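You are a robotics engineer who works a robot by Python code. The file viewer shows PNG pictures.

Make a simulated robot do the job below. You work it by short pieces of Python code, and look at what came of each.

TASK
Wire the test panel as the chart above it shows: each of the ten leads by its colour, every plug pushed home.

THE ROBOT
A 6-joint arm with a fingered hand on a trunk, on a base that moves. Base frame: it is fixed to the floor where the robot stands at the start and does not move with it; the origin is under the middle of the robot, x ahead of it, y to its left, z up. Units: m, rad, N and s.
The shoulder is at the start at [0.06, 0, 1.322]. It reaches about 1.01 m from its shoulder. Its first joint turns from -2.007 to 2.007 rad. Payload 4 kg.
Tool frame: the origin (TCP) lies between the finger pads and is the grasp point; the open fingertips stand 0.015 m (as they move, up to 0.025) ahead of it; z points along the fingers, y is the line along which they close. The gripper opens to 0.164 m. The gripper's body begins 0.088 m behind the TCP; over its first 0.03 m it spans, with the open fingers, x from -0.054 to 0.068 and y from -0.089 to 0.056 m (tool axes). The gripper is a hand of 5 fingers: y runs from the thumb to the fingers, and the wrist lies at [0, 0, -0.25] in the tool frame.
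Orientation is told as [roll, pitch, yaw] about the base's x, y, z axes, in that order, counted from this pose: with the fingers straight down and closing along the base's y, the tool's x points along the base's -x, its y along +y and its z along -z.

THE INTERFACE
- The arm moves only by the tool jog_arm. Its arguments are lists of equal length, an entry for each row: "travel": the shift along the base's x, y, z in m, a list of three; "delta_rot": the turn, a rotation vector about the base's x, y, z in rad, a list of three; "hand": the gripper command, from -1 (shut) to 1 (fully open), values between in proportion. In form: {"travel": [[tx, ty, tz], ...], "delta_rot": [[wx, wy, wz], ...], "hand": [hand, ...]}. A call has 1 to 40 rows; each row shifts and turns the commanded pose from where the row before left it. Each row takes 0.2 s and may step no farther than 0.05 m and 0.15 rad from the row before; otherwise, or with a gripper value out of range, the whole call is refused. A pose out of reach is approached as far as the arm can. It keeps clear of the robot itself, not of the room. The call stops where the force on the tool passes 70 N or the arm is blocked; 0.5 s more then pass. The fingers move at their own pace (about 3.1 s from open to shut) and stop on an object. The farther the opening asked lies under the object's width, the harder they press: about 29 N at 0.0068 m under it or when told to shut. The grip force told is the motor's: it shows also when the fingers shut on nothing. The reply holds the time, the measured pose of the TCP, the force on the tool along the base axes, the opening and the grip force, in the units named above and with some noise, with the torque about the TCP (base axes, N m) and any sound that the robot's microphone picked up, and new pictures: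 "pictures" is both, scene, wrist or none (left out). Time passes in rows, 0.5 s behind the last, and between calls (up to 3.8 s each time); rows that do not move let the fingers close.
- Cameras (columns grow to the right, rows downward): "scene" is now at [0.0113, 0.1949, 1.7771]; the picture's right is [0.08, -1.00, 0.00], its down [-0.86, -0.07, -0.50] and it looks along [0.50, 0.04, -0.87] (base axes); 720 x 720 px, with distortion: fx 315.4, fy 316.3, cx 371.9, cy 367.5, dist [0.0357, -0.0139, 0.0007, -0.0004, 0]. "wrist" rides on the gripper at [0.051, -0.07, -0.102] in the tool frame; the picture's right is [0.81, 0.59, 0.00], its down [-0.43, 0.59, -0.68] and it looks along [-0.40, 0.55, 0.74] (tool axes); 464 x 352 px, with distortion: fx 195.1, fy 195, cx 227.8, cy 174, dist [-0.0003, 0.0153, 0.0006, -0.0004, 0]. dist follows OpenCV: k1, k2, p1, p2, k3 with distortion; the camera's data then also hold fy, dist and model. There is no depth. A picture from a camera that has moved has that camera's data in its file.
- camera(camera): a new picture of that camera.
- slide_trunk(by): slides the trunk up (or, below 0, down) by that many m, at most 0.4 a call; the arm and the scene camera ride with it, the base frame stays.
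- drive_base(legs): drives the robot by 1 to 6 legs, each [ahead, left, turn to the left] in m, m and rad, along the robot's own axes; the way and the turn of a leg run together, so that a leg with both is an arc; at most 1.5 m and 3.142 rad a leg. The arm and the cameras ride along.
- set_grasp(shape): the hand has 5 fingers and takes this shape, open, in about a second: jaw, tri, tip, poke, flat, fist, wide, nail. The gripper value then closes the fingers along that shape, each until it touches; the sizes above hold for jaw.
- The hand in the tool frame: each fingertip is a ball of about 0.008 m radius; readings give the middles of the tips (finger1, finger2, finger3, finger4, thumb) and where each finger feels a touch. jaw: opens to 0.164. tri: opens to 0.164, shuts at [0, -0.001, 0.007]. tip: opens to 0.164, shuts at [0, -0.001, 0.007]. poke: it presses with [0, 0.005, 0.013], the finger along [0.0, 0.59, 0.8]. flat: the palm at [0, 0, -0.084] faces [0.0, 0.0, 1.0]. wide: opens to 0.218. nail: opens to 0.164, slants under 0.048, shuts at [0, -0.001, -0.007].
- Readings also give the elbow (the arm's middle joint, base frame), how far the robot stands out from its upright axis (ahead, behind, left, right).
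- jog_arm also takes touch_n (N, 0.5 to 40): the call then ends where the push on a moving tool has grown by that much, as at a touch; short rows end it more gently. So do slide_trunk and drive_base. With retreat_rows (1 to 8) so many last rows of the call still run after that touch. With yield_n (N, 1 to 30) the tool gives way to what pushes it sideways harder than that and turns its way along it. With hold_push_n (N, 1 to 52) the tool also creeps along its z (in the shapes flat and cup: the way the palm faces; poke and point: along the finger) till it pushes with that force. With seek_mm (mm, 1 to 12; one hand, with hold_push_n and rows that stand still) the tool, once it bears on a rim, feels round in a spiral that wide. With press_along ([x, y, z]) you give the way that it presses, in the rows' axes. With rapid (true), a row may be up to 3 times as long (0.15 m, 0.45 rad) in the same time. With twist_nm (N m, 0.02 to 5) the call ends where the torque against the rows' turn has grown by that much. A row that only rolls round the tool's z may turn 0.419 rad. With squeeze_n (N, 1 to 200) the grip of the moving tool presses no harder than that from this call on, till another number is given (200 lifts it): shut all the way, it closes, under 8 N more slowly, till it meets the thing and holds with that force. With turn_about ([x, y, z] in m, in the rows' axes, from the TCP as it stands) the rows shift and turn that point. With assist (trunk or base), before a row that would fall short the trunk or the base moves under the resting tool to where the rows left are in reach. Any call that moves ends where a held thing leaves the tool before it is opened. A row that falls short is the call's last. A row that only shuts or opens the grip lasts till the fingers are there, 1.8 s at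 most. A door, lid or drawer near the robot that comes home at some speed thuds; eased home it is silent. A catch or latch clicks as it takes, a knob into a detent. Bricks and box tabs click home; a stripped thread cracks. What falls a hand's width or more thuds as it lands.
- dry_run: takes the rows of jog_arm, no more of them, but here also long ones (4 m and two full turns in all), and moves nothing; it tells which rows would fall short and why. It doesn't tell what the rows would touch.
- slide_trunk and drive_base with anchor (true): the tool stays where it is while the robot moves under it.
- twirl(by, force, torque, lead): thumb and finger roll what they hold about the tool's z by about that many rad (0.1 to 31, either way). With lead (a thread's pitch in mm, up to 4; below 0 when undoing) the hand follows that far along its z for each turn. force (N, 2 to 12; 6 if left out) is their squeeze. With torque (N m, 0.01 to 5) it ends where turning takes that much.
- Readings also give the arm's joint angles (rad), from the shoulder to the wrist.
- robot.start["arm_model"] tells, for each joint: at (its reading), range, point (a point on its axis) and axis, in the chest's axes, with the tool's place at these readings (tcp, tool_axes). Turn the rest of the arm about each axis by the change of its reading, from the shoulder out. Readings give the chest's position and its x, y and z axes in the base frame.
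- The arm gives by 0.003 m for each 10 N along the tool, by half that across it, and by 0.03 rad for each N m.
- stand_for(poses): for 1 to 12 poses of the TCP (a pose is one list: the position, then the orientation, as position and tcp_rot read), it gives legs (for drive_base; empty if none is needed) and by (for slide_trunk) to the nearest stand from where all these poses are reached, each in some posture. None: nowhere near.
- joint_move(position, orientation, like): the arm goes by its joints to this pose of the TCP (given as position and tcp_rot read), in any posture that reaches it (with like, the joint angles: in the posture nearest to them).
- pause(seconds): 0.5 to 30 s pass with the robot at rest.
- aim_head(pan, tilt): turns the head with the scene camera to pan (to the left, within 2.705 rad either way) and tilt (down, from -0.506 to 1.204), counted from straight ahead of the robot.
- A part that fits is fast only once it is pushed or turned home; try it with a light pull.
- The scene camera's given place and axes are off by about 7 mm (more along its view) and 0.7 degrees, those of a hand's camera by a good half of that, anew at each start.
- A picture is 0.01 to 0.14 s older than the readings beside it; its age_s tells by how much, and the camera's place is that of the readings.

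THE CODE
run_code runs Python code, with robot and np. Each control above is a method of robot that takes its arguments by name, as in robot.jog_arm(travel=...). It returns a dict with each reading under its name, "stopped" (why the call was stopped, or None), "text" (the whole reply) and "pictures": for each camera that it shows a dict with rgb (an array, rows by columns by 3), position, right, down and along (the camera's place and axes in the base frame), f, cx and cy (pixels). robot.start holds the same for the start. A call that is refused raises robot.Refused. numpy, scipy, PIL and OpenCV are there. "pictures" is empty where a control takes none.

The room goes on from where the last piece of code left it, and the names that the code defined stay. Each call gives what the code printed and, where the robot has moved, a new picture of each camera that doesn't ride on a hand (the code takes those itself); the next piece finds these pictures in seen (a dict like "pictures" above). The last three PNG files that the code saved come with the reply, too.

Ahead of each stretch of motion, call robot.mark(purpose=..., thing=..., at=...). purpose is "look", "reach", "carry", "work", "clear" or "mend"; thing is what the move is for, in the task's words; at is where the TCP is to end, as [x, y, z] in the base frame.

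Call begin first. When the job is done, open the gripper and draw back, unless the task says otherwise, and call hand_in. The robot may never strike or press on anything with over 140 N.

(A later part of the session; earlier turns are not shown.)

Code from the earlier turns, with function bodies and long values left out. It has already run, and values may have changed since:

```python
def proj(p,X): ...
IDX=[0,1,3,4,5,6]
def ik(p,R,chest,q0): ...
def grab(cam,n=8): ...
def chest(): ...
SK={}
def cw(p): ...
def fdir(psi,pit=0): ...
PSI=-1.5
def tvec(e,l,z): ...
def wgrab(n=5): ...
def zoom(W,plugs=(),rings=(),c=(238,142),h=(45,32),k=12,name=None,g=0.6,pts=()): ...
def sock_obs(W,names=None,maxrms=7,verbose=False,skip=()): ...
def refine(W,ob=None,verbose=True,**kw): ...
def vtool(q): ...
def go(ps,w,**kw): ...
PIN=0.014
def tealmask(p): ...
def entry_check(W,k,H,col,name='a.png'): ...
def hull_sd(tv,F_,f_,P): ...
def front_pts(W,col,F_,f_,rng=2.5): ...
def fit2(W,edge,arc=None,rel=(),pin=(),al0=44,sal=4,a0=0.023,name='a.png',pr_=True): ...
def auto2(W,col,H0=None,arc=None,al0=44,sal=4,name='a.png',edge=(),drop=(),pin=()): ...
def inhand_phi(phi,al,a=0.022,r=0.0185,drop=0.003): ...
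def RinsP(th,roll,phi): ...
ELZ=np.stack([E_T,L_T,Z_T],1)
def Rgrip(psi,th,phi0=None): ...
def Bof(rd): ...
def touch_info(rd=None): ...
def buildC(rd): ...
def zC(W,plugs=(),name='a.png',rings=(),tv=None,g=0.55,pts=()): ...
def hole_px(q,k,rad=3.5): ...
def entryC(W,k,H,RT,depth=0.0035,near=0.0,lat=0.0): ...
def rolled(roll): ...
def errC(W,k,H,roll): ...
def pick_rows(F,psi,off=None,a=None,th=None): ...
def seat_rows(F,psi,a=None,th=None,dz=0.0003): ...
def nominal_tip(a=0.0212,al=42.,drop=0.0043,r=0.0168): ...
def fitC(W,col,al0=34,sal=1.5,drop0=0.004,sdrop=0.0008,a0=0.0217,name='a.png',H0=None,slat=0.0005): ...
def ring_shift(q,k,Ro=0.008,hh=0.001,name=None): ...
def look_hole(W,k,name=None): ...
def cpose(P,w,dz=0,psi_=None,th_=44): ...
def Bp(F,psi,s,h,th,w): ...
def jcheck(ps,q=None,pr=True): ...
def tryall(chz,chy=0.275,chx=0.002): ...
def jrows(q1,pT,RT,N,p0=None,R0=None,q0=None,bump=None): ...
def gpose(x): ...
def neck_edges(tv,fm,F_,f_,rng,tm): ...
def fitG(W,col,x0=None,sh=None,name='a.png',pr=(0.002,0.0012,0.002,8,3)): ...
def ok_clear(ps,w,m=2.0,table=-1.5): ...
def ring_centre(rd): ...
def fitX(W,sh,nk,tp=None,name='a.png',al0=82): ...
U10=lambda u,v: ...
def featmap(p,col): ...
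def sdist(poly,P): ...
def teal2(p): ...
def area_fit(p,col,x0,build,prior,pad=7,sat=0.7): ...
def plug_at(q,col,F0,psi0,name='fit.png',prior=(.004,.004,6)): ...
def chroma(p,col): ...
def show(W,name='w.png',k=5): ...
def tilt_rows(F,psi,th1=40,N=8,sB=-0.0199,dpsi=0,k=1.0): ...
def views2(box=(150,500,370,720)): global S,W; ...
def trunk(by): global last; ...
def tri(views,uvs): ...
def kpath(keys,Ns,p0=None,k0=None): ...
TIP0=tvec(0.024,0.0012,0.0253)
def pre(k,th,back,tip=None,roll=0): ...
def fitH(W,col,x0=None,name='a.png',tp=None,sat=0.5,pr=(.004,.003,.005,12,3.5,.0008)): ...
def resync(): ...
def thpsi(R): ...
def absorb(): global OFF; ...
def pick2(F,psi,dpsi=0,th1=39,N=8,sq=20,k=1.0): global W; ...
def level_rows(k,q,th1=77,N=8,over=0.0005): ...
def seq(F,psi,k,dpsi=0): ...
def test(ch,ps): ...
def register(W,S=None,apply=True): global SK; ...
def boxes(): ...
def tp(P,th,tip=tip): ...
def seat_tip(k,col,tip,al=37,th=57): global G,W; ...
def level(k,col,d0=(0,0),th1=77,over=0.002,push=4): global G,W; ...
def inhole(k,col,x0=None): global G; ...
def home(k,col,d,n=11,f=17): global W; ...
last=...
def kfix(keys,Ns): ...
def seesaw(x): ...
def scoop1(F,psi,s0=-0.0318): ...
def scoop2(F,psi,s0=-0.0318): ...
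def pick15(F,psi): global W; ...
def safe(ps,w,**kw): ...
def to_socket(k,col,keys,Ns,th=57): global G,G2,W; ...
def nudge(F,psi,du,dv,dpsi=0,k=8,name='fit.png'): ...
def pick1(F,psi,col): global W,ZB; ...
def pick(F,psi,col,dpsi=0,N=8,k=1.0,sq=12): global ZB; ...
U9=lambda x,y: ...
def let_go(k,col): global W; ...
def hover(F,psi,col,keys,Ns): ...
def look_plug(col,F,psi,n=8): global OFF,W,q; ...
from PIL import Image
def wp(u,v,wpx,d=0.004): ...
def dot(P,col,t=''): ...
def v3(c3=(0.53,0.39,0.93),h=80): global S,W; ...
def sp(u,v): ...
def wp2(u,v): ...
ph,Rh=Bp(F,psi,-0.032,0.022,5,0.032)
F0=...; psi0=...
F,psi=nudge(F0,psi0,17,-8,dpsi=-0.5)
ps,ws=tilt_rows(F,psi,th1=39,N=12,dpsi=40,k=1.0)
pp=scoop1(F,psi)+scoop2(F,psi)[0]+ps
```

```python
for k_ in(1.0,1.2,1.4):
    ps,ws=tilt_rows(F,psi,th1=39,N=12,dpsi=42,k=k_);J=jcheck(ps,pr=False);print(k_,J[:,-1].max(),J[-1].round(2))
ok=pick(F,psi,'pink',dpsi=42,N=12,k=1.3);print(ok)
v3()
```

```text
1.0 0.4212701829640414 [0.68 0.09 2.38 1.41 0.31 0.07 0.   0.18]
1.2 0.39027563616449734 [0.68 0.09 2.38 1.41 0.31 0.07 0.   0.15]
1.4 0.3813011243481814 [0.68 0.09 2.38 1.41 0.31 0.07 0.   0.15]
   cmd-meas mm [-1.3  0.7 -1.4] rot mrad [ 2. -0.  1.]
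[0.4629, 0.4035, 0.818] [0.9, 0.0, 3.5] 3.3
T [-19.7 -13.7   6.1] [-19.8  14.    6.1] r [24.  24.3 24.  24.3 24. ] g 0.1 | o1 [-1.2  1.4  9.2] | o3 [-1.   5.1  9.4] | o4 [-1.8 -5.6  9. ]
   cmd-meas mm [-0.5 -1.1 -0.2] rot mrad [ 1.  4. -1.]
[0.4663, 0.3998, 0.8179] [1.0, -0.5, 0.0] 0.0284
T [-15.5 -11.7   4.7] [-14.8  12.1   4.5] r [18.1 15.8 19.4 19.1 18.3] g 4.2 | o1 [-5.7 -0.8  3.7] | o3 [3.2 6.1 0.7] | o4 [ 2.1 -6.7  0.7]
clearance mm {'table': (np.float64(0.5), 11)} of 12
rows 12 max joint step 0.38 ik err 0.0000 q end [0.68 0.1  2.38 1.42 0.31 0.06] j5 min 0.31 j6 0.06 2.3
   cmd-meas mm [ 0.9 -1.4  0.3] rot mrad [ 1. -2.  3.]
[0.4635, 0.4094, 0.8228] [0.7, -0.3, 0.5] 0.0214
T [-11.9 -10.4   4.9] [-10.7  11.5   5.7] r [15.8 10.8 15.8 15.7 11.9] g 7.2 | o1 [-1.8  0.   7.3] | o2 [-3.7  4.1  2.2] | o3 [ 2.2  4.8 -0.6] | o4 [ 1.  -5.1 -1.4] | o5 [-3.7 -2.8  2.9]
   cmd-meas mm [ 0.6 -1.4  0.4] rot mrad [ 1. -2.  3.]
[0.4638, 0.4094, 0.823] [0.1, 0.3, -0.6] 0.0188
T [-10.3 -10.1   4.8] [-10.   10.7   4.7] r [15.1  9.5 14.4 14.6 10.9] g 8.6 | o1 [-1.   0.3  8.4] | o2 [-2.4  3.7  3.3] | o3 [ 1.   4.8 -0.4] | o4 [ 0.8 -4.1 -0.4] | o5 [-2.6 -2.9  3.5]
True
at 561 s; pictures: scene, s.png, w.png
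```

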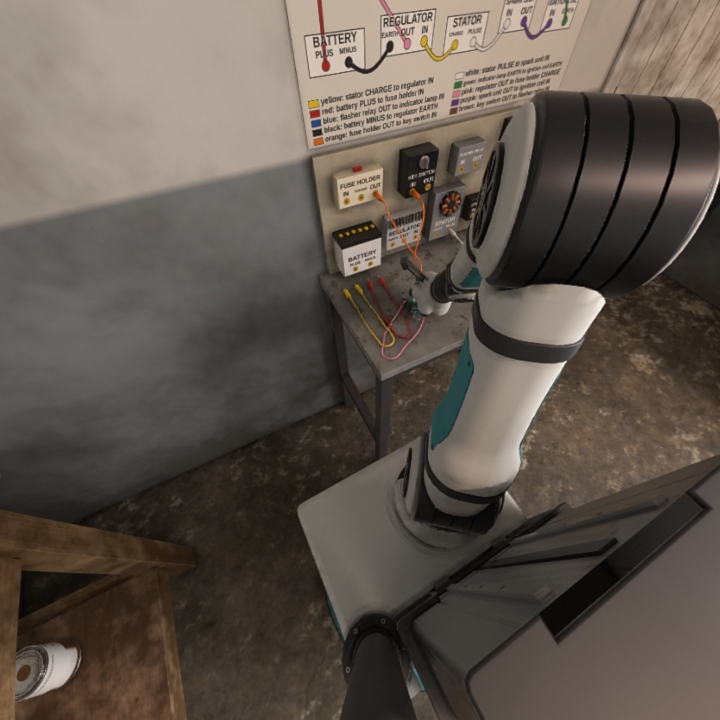

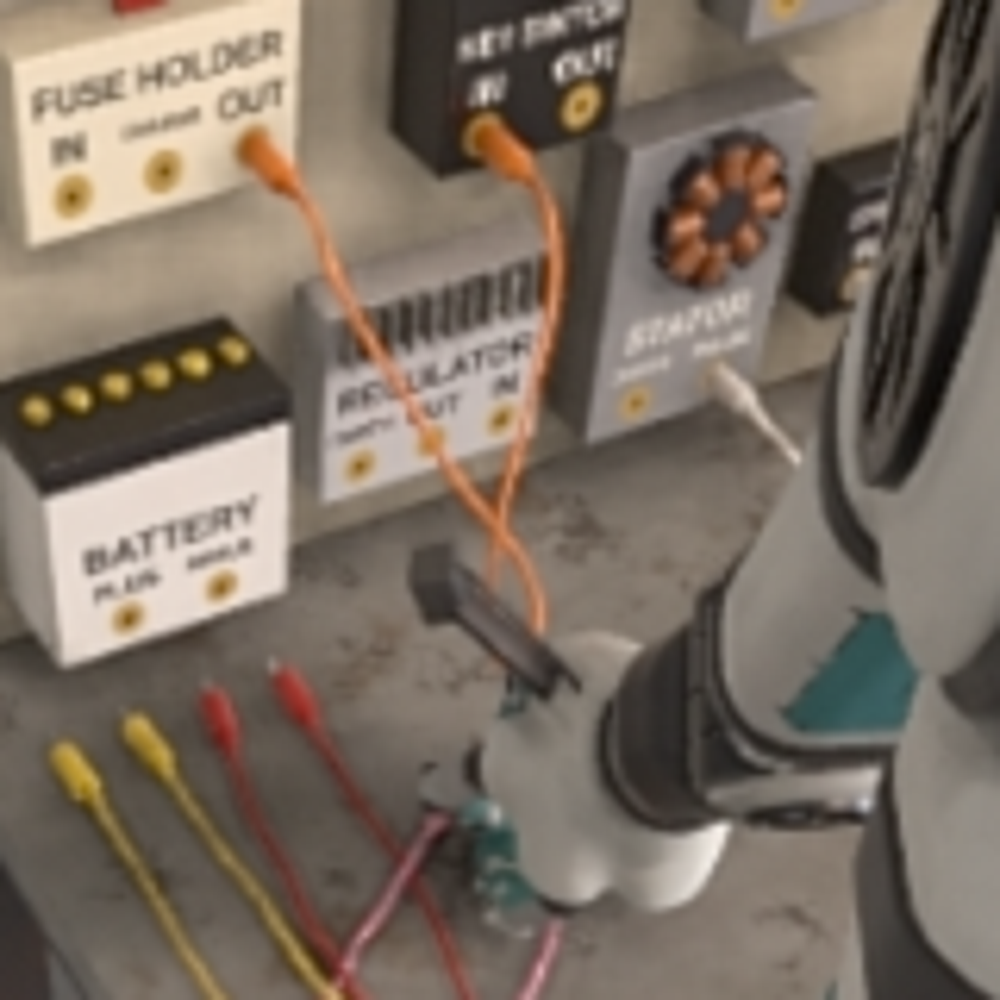

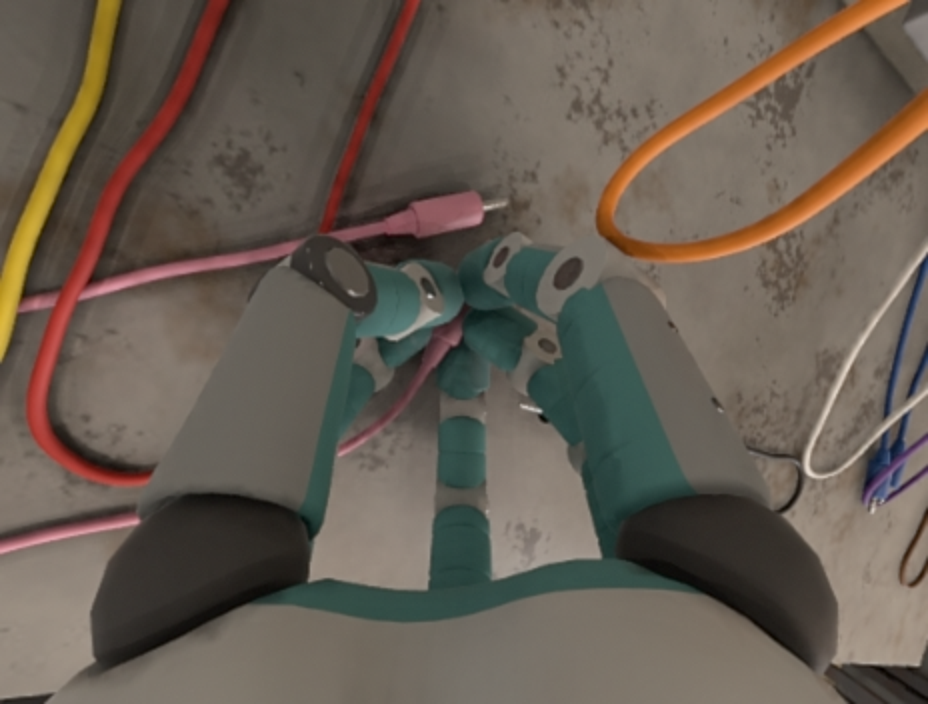

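```python
W=wgrab(6);show(W,'c.png',7)
G=fitH(W,'pink',[-0.005,0.001,0.0,42,0]);G2=fitG(W,'pink',name='b.png')
print(last['width'],last['grasp_force'],last['fingertips'])
```

```text
shoulder [-7.2  1.   2.4] alpha 38.5 yaw -0.5 D 11.4 tip [23.4  0.6 26.6] sd [1.2 1.  1.6] a 17.9 [ 0.1 -0.2  0.4 -1.3  0.1] dil 0.79
shoulder [-5.5  0.3  4.1] alpha 38.8 yaw 2.5 D 11.9 tip [24.9  2.  28.5] sd up 1.7 lat 1.8 a_pair 28.2 below 3.4 5 [ 0.1 -1.4  0.1 -1.3]
0.0188 8.6 [[0.0144, -0.0046, 0.0054], [0.0061, 0.0073, 0.0035], [-0.0067, 0.0128, 0.0048], [-0.0128, -0.0071, 0.0047], [0.0004, -0.0109, 0.0025]]
at 561 s; pictures: c.png, a.png, b.png
```

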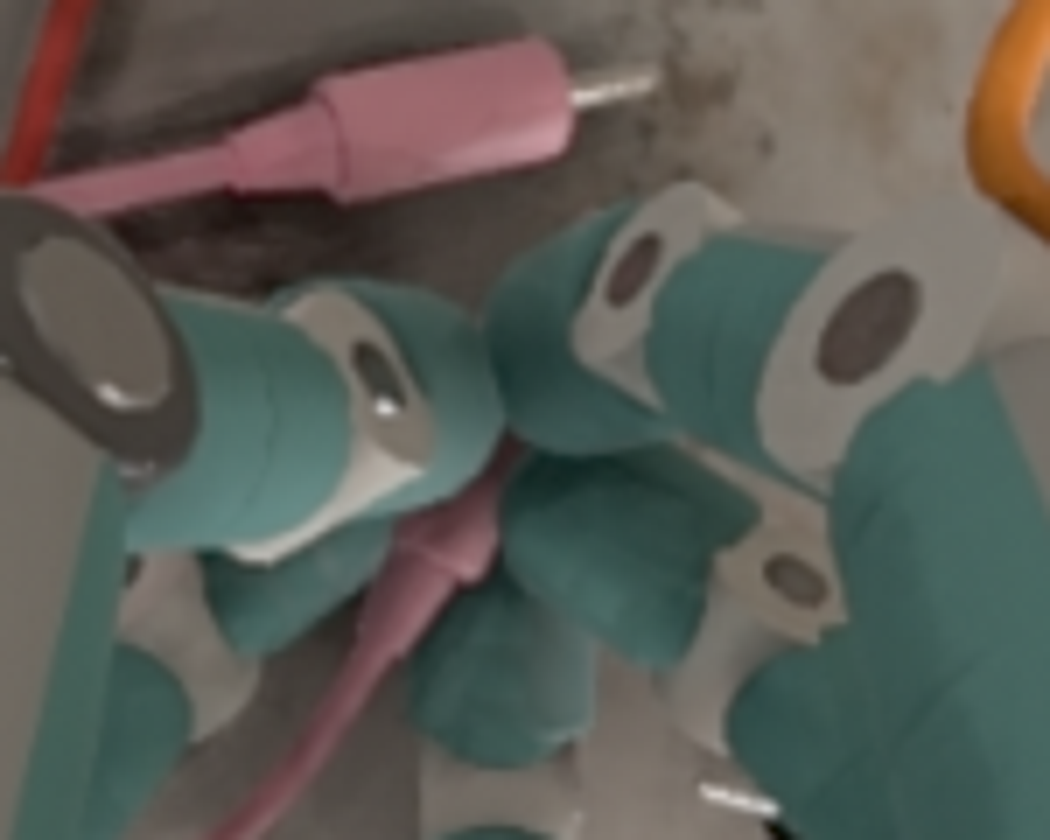

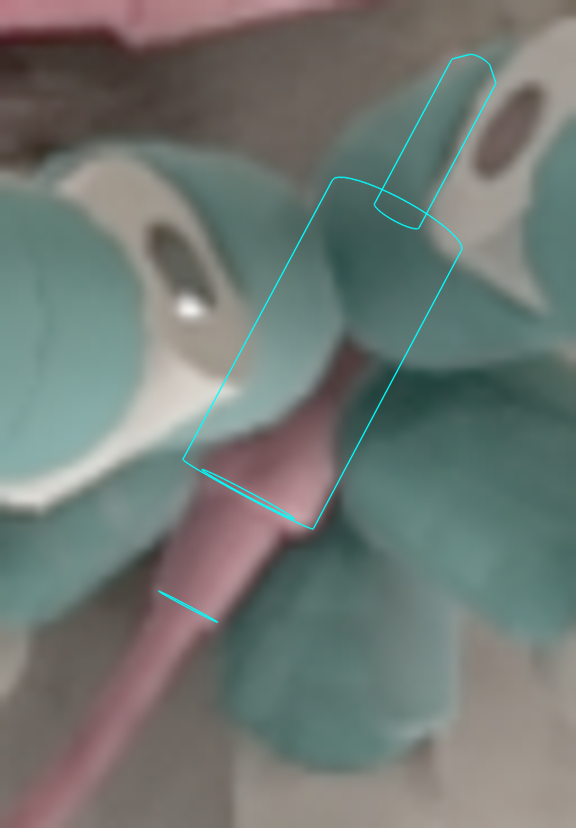

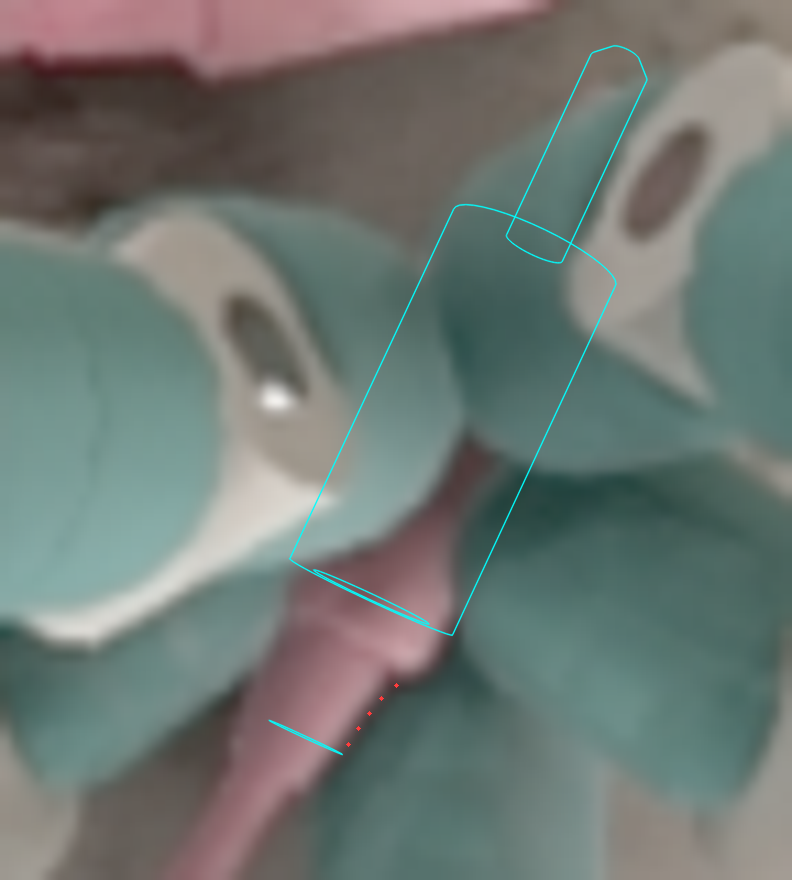

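```python
keys=[(0.445,0.44,0.875,-4,33),(0.43,0.51,0.99,6,33),(0.425,0.565,1.13,10,41),(0.43,0.575,1.25,8,51),(0.44,0.565,1.315,4,56)]
ps=kfix(keys,[5,5,6,6,5]);J=jcheck(ps);print(safe(ps,0.012))
```

```text
[[ 0.68  0.09  2.38  1.36  0.31  0.12  0.    0.05]
 [ 0.68  0.06  2.37  1.21  0.33  0.26  0.    0.15]
 [ 0.67  0.02  2.37  1.03  0.36  0.43  0.    0.18]
 [ 0.66 -0.02  2.36  0.85  0.41  0.59  0.    0.17]
 [ 0.65 -0.08  2.36  0.72  0.47  0.72  0.    0.13]
 [ 0.64 -0.13  2.35  0.63  0.53  0.8   0.    0.09]
 [ 0.62 -0.19  2.34  0.57  0.6   0.85  0.    0.07]
 [ 0.6  -0.25  2.33  0.53  0.67  0.89  0.    0.07]
 [ 0.58 -0.3   2.31  0.5   0.73  0.92  0.    0.06]
 [ 0.56 -0.31  2.26  0.49  0.8   0.94  0.01  0.07]
 [ 0.55 -0.31  2.21  0.49  0.87  0.95  0.02  0.07]
 [ 0.54 -0.31  2.15  0.49  0.93  0.97  0.03  0.06]
 [ 0.53 -0.31  2.09  0.49  0.99  0.98  0.04  0.06]
 [ 0.52 -0.31  2.03  0.49  1.04  1.    0.05  0.06]
 [ 0.52 -0.31  1.98  0.5   1.09  1.02  0.06  0.05]
 [ 0.51 -0.31  1.93  0.51  1.13  1.04  0.06  0.05]
 [ 0.51 -0.31  1.87  0.52  1.16  1.06  0.06  0.05]
 [ 0.51 -0.31  1.83  0.53  1.19  1.07  0.07  0.05]
 [ 0.51 -0.31  1.78  0.53  1.21  1.09  0.07  0.05]
 [ 0.52 -0.31  1.73  0.54  1.23  1.11  0.07  0.05]
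 [ 0.52 -0.31  1.69  0.55  1.25  1.13  0.07  0.04]
 [ 0.52 -0.31  1.64  0.55  1.26  1.16  0.07  0.04]
 [ 0.52 -0.31  1.6   0.55  1.26  1.19  0.07  0.04]
 [ 0.52 -0.31  1.56  0.54  1.26  1.22  0.07  0.04]
 [ 0.52 -0.31  1.53  0.54  1.25  1.25  0.06  0.03]
 [ 0.52 -0.31  1.51  0.53  1.25  1.27  0.06  0.02]
 [ 0.52 -0.31  1.51  0.53  1.25  1.28  0.06  0.01]]
clearance mm {'table': (np.float64(5.1), 0)} of 27
rows 27 max joint step 0.18 ik err 0.0710 q end [ 0.52 -0.31  1.51  0.53  1.25  1.28] j5 min 0.31 j6 0.12 1.28
False
at 561 s; pictures: none, as the robot has not moved
```

```python
print(last['chest position'])
q0=np.array(last['joint angles'])
for z in(0.95,1.02,1.1,1.18,1.25,1.31):
    best=[]
    for ps_ in(0,15,30,45):
        for th in(10,20,30,40,50,60):
            for y in(0.54,0.58):
                for x in np.arange(0.38,0.56,0.015):
                    qs=np.array([0.5,-0.2,0,2.0,0.5,1.0,1.0]);q2,e=ik(np.array([x,y,z]),Rgrip(ps_,th),chest(),qs)
                    if e<0.001 and q2[1]>-0.3 and abs(q2[5])<1.38:
                        hp=np.array([x,y])-0.05*fdir(ps_)[:2];best.append((round(np.linalg.norm(hp-[0.36,0.57]),3),round(x,3),y,ps_,th,q2[IDX].round(2).tolist()));break
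    best.sort();print(z,*best[:3],sep='\n   ')
```

```text
[-0.0243, 0.6616, 0.9641]
0.95
   (np.float64(0.014), np.float64(0.395), 0.58, 15, 10, [0.27, -0.28, 2.24, 0.1, 1.03, 1.3])
   (np.float64(0.016), np.float64(0.41), 0.58, 30, 20, [0.38, -0.28, 2.27, 0.33, 0.96, 0.81])
   (np.float64(0.017), np.float64(0.425), 0.58, 15, 20, [0.32, -0.29, 2.28, 0.24, 0.87, 1.18])
1.02
   (np.float64(0.003), np.float64(0.41), 0.58, 15, 10, [0.26, -0.28, 2.06, 0.09, 1.21, 1.34])
   (np.float64(0.01), np.float64(0.41), 0.58, 0, 10, [0.23, -0.29, 2.07, 0.04, 1.19, 1.64])
   (np.float64(0.017), np.float64(0.395), 0.58, 30, 10, [0.3, -0.3, 2.08, 0.13, 1.24, 1.03])
1.1
   (np.float64(0.018), np.float64(0.425), 0.58, 0, 10, [0.22, -0.25, 1.84, 0.04, 1.38, 1.66])
   (np.float64(0.039), np.float64(0.425), 0.58, 45, 30, [0.5, -0.29, 1.95, 0.51, 1.35, 0.52])
   (np.float64(0.04), np.float64(0.44), 0.58, 30, 20, [0.35, -0.26, 1.88, 0.27, 1.3, 0.97])
1.18
   (np.float64(0.054), np.float64(0.455), 0.58, 30, 30, [0.42, -0.27, 1.73, 0.42, 1.37, 0.92])
   (np.float64(0.061), np.float64(0.47), 0.58, 0, 20, [0.22, -0.21, 1.64, 0.07, 1.38, 1.66])
   (np.float64(0.062), np.float64(0.47), 0.58, 15, 30, [0.34, -0.29, 1.75, 0.3, 1.25, 1.25])
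1.25
   (np.float64(0.054), np.float64(0.455), 0.54, 0, 30, [0.38, -0.28, 1.56, 0.19, 1.37, 1.51])
   (np.float64(0.061), np.float64(0.47), 0.58, 0, 30, [0.24, -0.27, 1.56, 0.12, 1.35, 1.64])
   (np.float64(0.075), np.float64(0.47), 0.54, 15, 40, [0.52, -0.29, 1.64, 0.49, 1.29, 1.09])
1.31
   (np.float64(0.067), np.float64(0.47), 0.54, 0, 40, [0.4, -0.29, 1.47, 0.26, 1.31, 1.5])
   (np.float64(0.076), np.float64(0.485), 0.58, 0, 40, [0.26, -0.28, 1.47, 0.17, 1.28, 1.63])
   (np.float64(0.077), np.float64(0.485), 0.58, 15, 40, [0.38, -0.23, 1.43, 0.4, 1.37, 1.28])
at 561 s; pictures: none, as the robot has not moved
```

```python
keys=[(0.44,0.45,0.875,0,31),(0.425,0.54,0.97,8,18),(0.438,0.58,1.07,10,16),(0.472,0.57,1.18,8,27),(0.49,0.545,1.27,3,41),(0.50,0.52,1.315,0,48)]
ps=kfix(keys,[6,5,5,5,5,4]);J=jcheck(ps,pr=False);print(J[:,1].min(),J[:,4].max())
if safe(ps,0.012):
    robot.mark(purpose='carry',thing='pink plug',at=ps[-1][0].tolist())
    r=go(ps,0.0);print(r['position'],r['contact_force'],r['stopped'],r.get('heard'));touch_info();v3((0.47,0.45,0.95),h=110)
```

```text
-0.2914088638359669 1.2717419361159021
clearance mm {'table': (np.float64(4.3), 0)} of 30
rows 30 max joint step 0.16 ik err 0.0000 q end [ 0.46 -0.28  1.52  0.37  1.14  1.41] j5 min 0.32 j6 0.1 1.42
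   cmd-meas mm [-1.1 -2.4  0.6] rot mrad [-1.  6.  3.]
[0.5011, 0.5224, 1.3144] [1.2, -0.3, -0.4] None None
T [-11.5 -11.    5.2] [-10.9  10.8   5.3] r [15.1  9.5 15.9 15.3 10.9] g 7.8 | o1 [-2.9  0.5  8.4] | o2 [-3.7  3.4  2.8] | o3 [ 2.5  5.6 -0.5] | o4 [ 0.3 -4.3 -1.8] | o5 [-3.6 -4.   3.4]
at 569 s; pictures: scene, s.png, w.png
```

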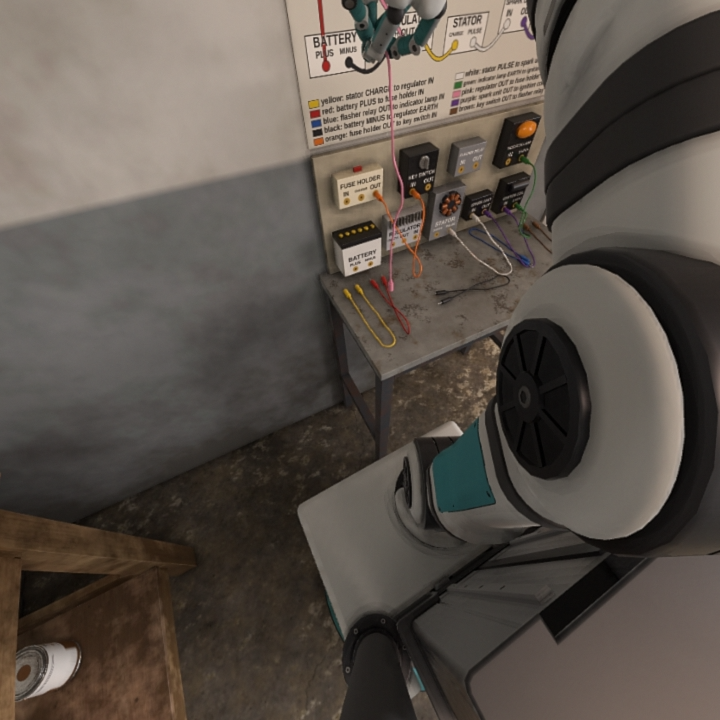

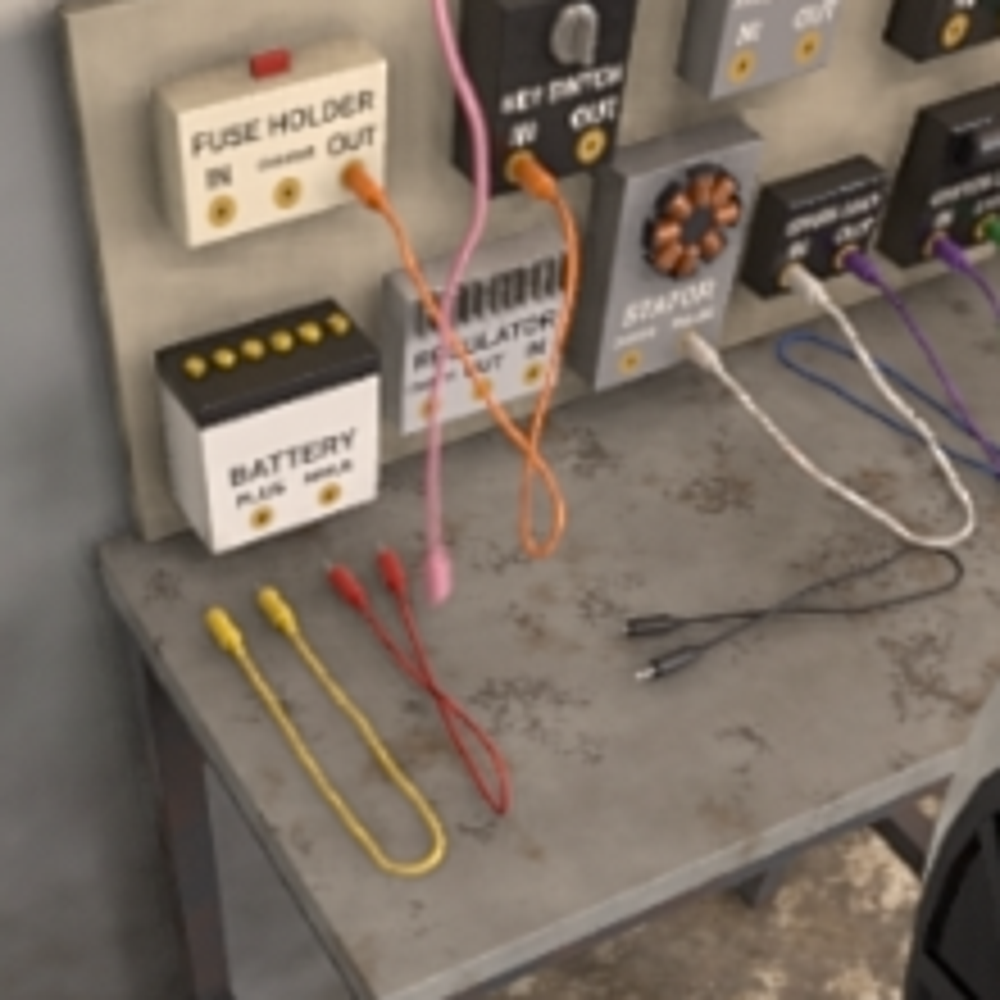

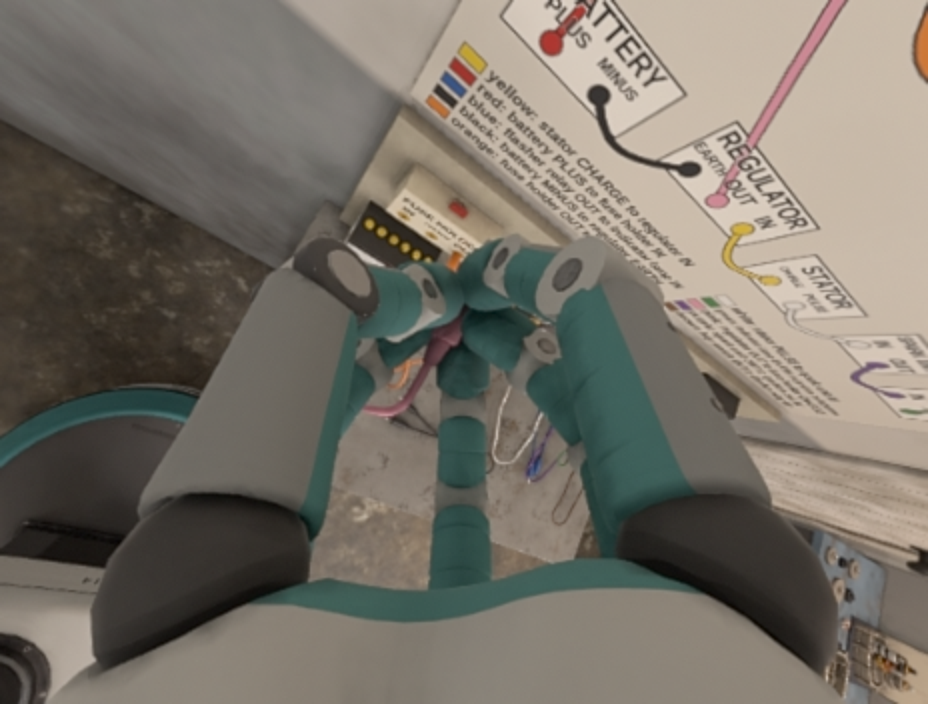

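```python
keys=[(0.495,0.44,1.315,-3,50),(0.515,0.345,1.315,-6,52),(0.57,0.275,1.305,-6,54),(0.595,0.255,1.272,-5,54),(0.565,0.255,1.232,-4,54),(0.515,0.258,1.182,-2,54),(0.468,0.265,1.118,0,54),(0.458,0.268,1.045,0,55),(0.475,0.27,0.975,0,56)]
ps=kfix(keys,[5,4,5,4,4,4,4,4,5]);J=jcheck(ps,pr=False);print(J[:,1].min(),J[:,4].max(),J[:,2].max())
if safe(ps,0.012):
    robot.mark(purpose='carry',thing='pink plug',at=ps[-1][0].tolist())
    r=go(ps,0.0);print(r['position'],r['contact_force'],r['stopped'],r.get('heard'));touch_info();v3((0.52,0.32,0.9),h=80)
```

```text
-0.27289088943658785 1.1496031594318636 1.9963168698374714
clearance mm {} of 39
rows 39 max joint step 0.07 ik err 0.0000 q end [1.03 0.16 2.   1.26 0.84 0.01] j5 min 0.84 j6 0.01 1.4
   cmd-meas mm [ 0.9 -1.6  0.4] rot mrad [-0. -4. -2.]
[0.4741, 0.2716, 0.9746] [-0.2, 0.8, 0.5] None None
T [-10.6  -9.9   5. ] [-10.2  11.1   5.4] r [15.1  9.5 14.5 15.  11.3] g 8.5 | o1 [-3.   0.5  9.4] | o2 [-3.7  3.3  2.5] | o3 [ 1.4  4.8 -0.8] | o4 [ 0.3 -5.  -0.1] | o5 [-4.1 -4.3  1.7]
at 578 s; pictures: scene, s.png, w.png
```

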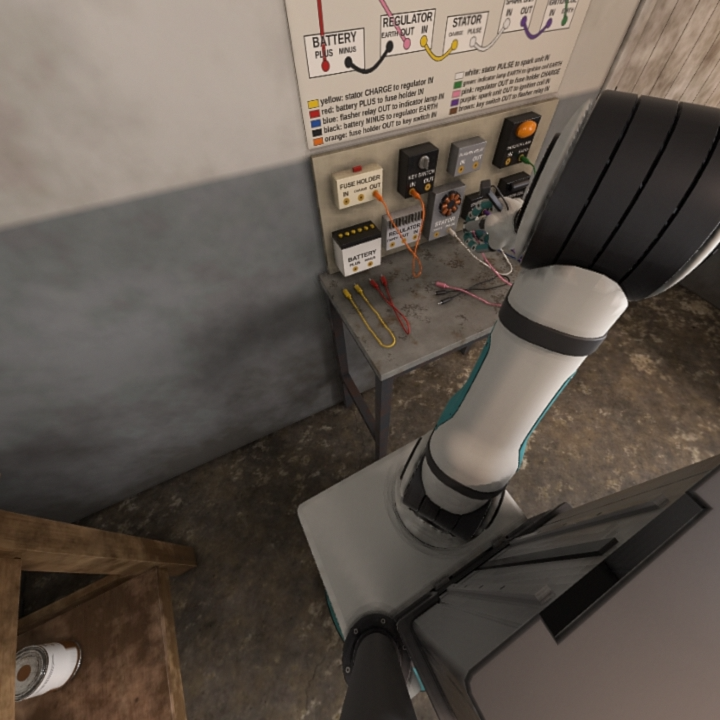

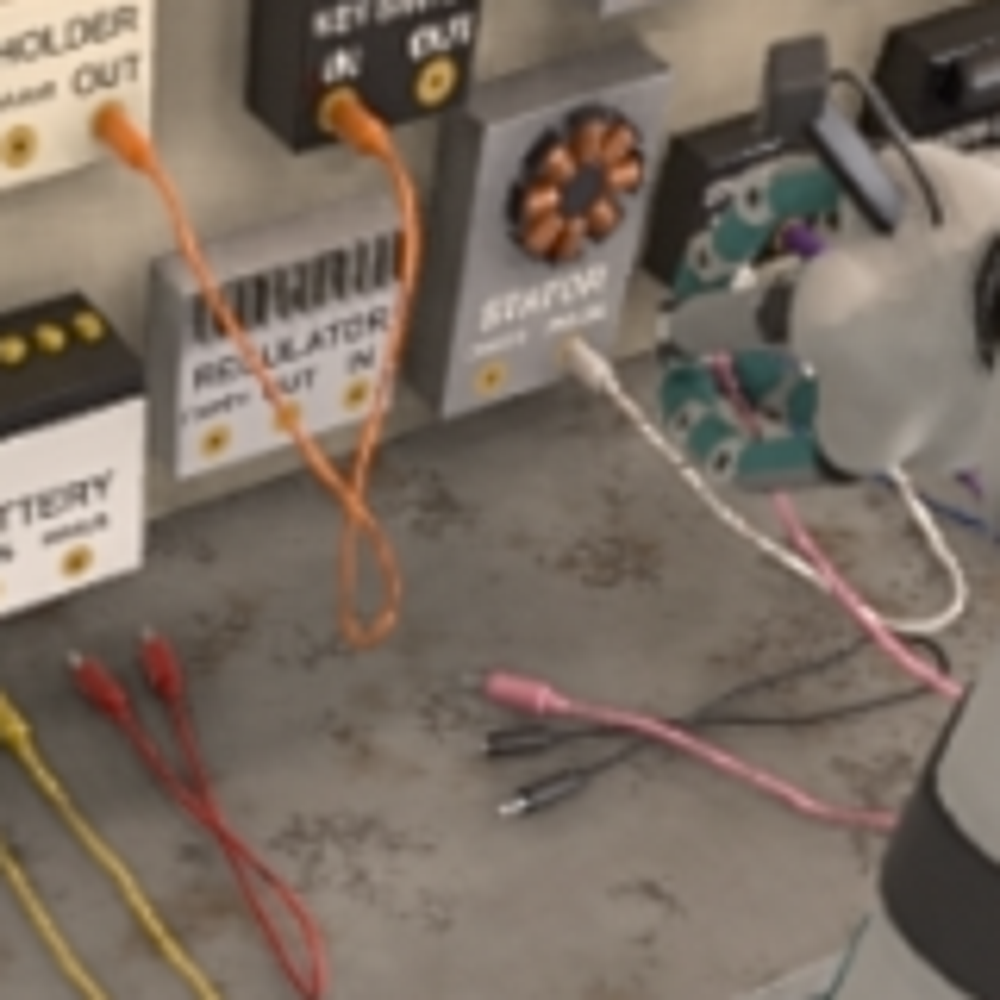

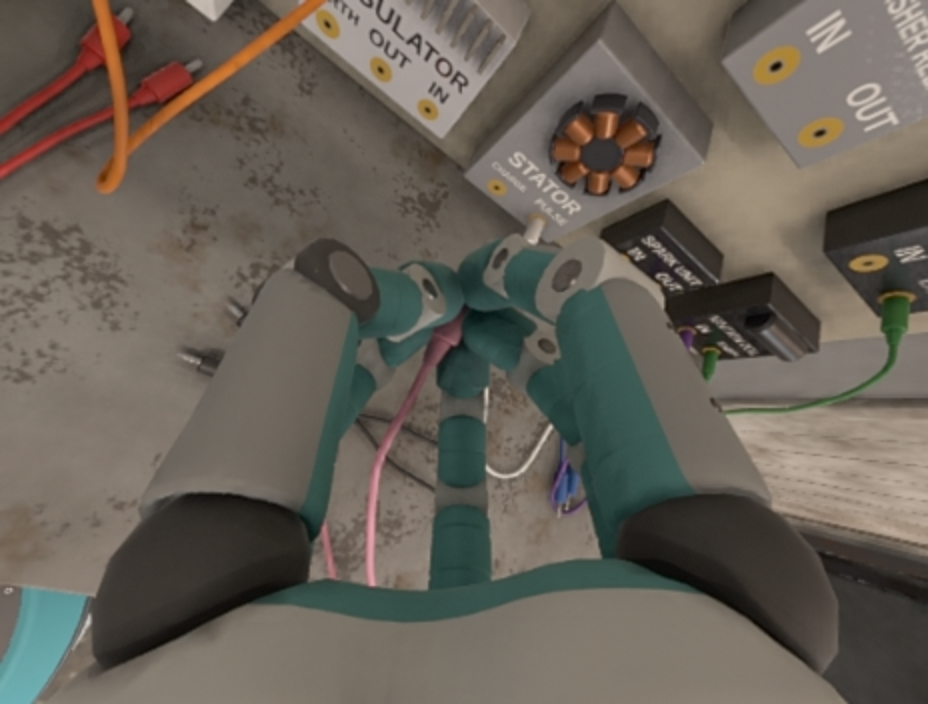

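```python
print(pre('regOUT',57,0.015)[0],TIP0@ELZ,PSI)
ok=to_socket('regOUT','pink',[(0.525,0.275,0.905,0,57),(0.578,0.29,0.865,0,57),(0.603,0.32,0.852,0,57)],[5,4,3,4]);print(ok)
S=grab('scene',4);c=proj(S,np.array((0.55,0.36,0.9)));x0,y0=int(c[0]-80),int(c[1]-80)
Image.fromarray(np.clip(255*(S['rgbf']/255)**0.8*1.15,0,255).astype(np.uint8)).crop((x0,y0,x0+160,y0+160)).resize((1000,1000),Image.BICUBIC).save('s.png')
```

```text
[0.6113 0.3408 0.8509] [0.024  0.0012 0.0253] -1.5
clearance mm {} of 16
rows 16 max joint step 0.06 ik err 0.0000 q end [ 0.71  0.44  1.98  1.82  0.57 -0.39] j5 min 0.57 j6 -0.39 0.0
   cmd-meas mm [-1.6 -1.4  0.9] rot mrad [-6. -3.  1.]
[0.6129, 0.3422, 0.85] [1.2, 0.3, -0.3] None
T [-10.6  -9.9   5. ] [-10.2  11.1   5.4] r [15.1  9.5 14.5 15.  11.9] g 8.4 | o1 [-2.7 -0.2  8.5] | o2 [-3.4  3.6  2.6] | o3 [ 3.   4.4 -0.8] | o4 [ 1.3 -5.7 -1.5] | o5 [-3.8 -3.8  0.5]
ring [3.1 1.4] [0.12 0.13] 61 hole [3.2 1.6] 37
refine ['batM', 'regE', 'regOUT'] [-2.1 -1.2  1.5  0.5  0.6 -1.9] max res 3.7
shoulder [-7.3  0.9  1.7] alpha 39.6 yaw 0.5 D 11.6 tip [22.8  1.2 26.6] sd [1.2 1.  1.6] a 17.3 [-0.1 -0.4  0.3 -0.5  0.3] dil 0.64
shoulder [-5.   0.6  3.7] alpha 40.7 yaw 2.5 D 11.9 tip [24.5  2.3 29.2] sd up 1.8 lat 1.8 a_pair 28.1 below 4.6 6 [ 0.1 -1.3  0.1 -3.2]
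True
at 582 s; pictures: scene, a.png, w.png, s.png
```

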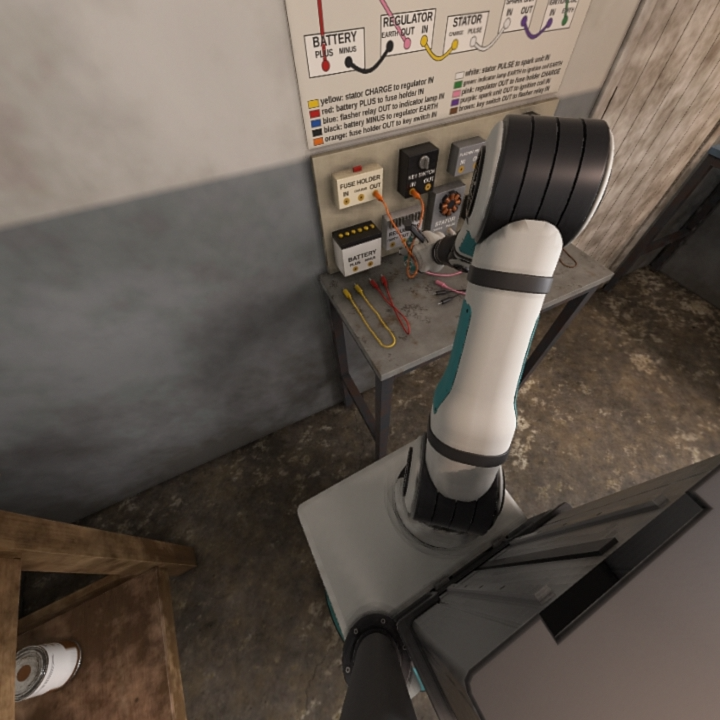

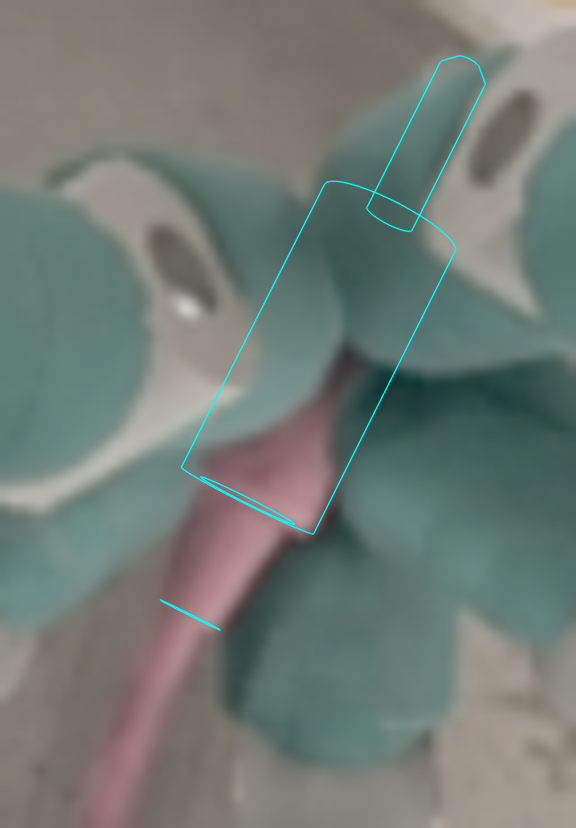

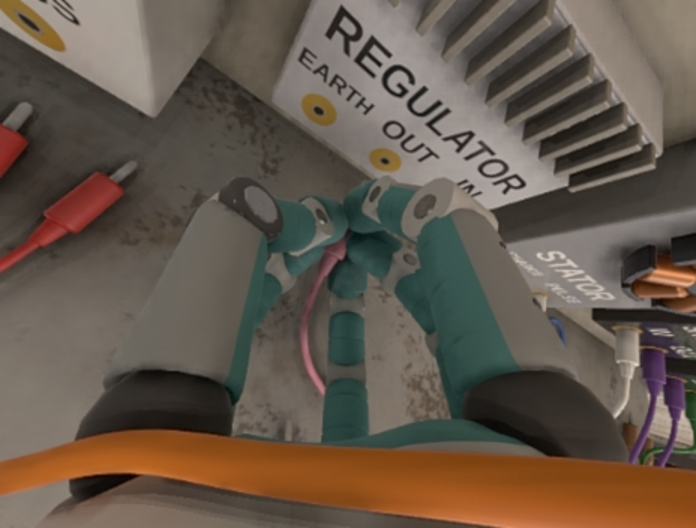

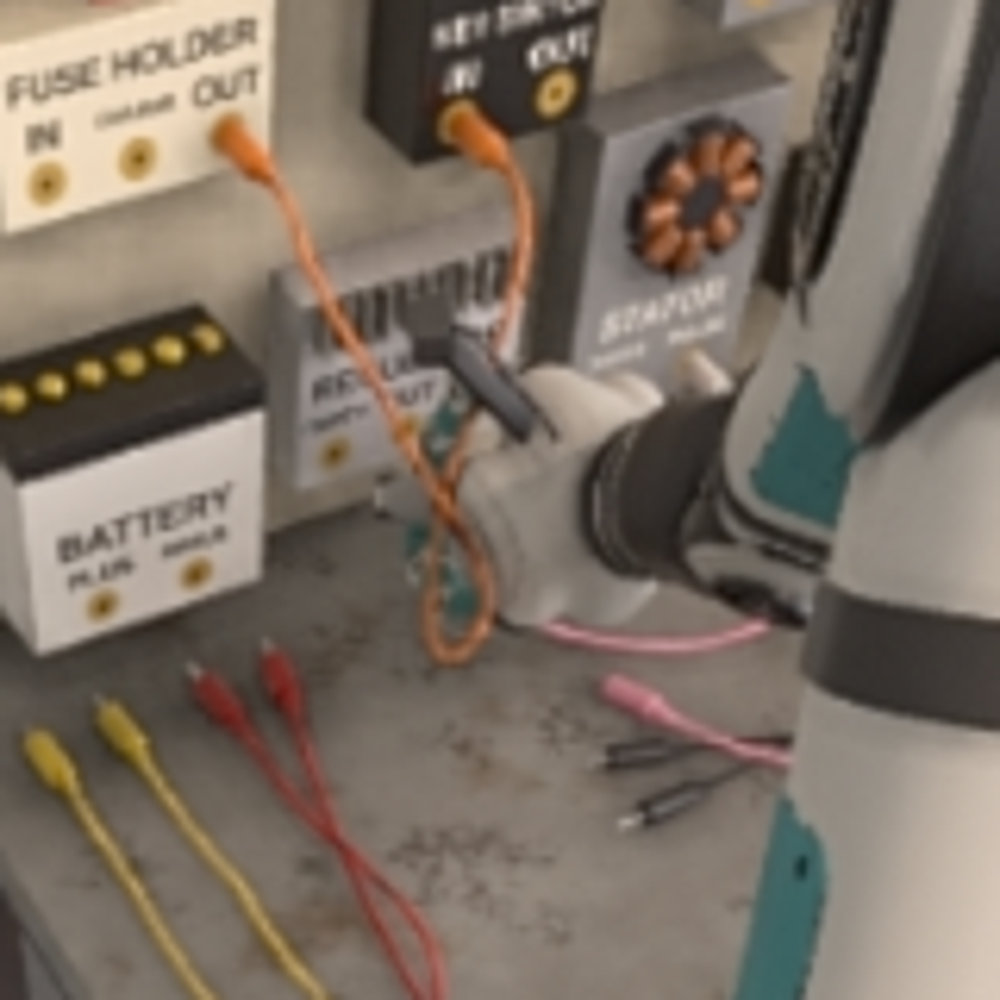

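```python
print(seat_tip('regOUT','pink',tvec(0.0233,0.0013,0.0265),al=39,th=57))
```

```text
clearance mm {'regE': (np.float64(8.4), 6)} of 7
rows 7 max joint step 0.01 ik err 0.0000 q end [ 0.69  0.46  1.93  1.8   0.56 -0.36] j5 min 0.56 j6 -0.39 -0.36
   cmd-meas mm [-0.  -1.2  0.9] rot mrad [-5. -1. -0.]
[0.6242, 0.3391, 0.8538] [0.2, -0.7, 1.0] stopped in row 7: 
T [-11.8  -9.6   6.3] [-10.1  11.1   5.5] r [15.1  9.5 15.2 15.  10. ] g 9.6 | o1 [-3.  -0.3  8.3] | o2 [-2.1  3.9  3. ] | o3 [ 3.   3.5 -1. ] | o4 [ 0.3 -4.9 -0.1] | o5 [-1.9 -2.9  2.5]
ring [2.8 4.3] [0.27 0.16] 25 hole [1.8 1.9] 13
refine ['regE', 'regOUT'] [-2.  -2.5 -0.4  0.5 -0.3 -0.3] max res 1.4
tip: in 0.7 up -0.9 left 0.5 | if on the face: up -0.0 left 0.9 | if at hole height: in -0.0 left 0.9 | B back 35.4 up -17.7 left 0.0 | plug pitch 17.6 yaw -0.1
True
at 584 s; pictures: scene, a.png
```

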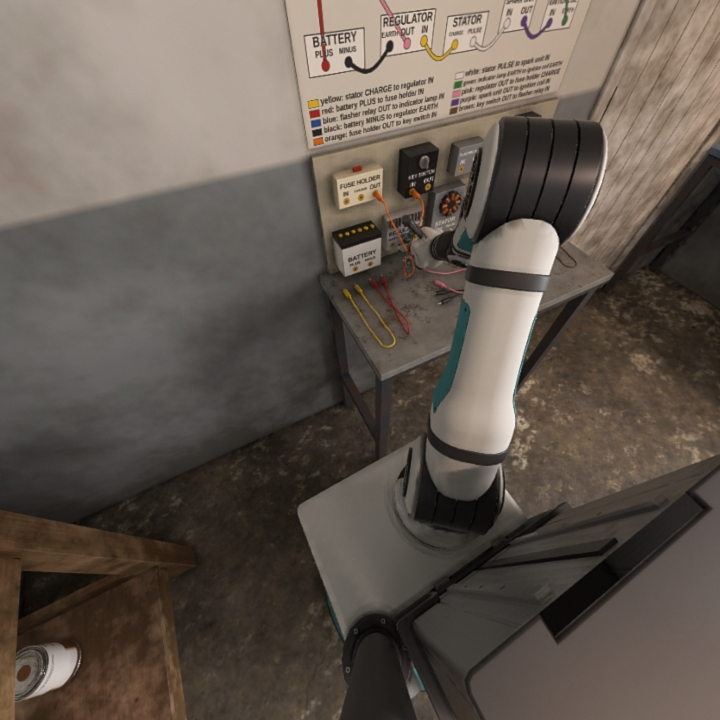

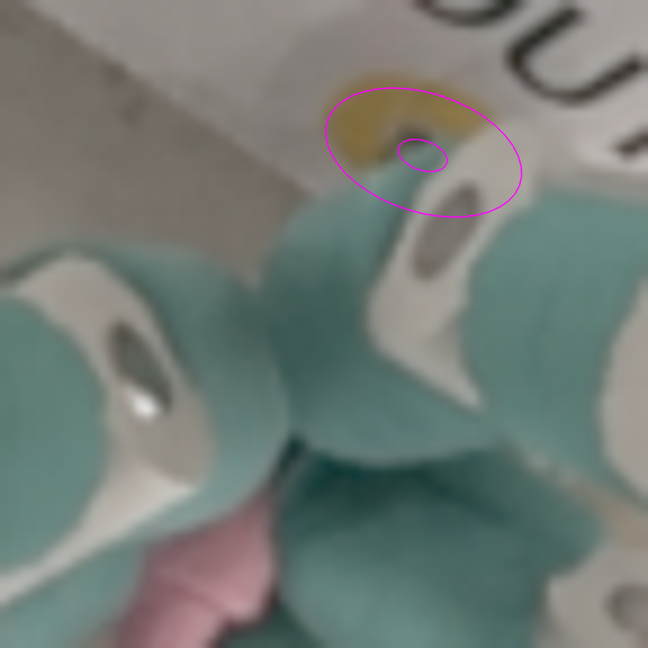

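```python
tipP=tvec(0.0233,0.0013,0.0265);fP=tvec(np.cos(np.radians(39)),0,np.sin(np.radians(39)))
def hole_at(W,k,d):
    q=cw(W);ob=sock_obs(W,maxrms=10,skip=(k,));ob[k]=(proj(q,SK[k])+np.array(d),0.2);refine(W,ob)
hole_at(W,'regOUT',[1.9,2.0]);errC(W,'regOUT',dict(tip=tipP,f=fP),0)
P_,R_=vtool(W['q']);Ft=P_+R_@(tipP-PIN*fP)
zoom(W['q'],[(Ft,R_@fP)],rings=[SK['regOUT']],c=(236,146),h=(36,40),k=10,g=0.5,name='a.png')
G=fitH(W,'pink',[-0.007,0.001,0.002,40,0],name='b.png')
```

```text
refine ['regE', 'regOUT'] [-1.6 -1.  -1.8  0.3 -0.3 -0. ] max res 1.7
tip: in -1.0 up 0.4 left 0.1 | if on the face: up -1.0 left -0.5 | if at hole height: in -0.7 left -0.1 | B back 37.0 up -16.4 left -0.4 | plug pitch 17.6 yaw -0.2
shoulder [-7.8  0.8  3.1] alpha 37.3 yaw -0.4 D 11.5 tip [23.2  0.5 26.7] sd [1.1 1.  1.5] a 17.7 [ 0.8  0.2  0.1 -0.8 -0.8] dil 0.72
at 584 s; pictures: a.png, b.png
```

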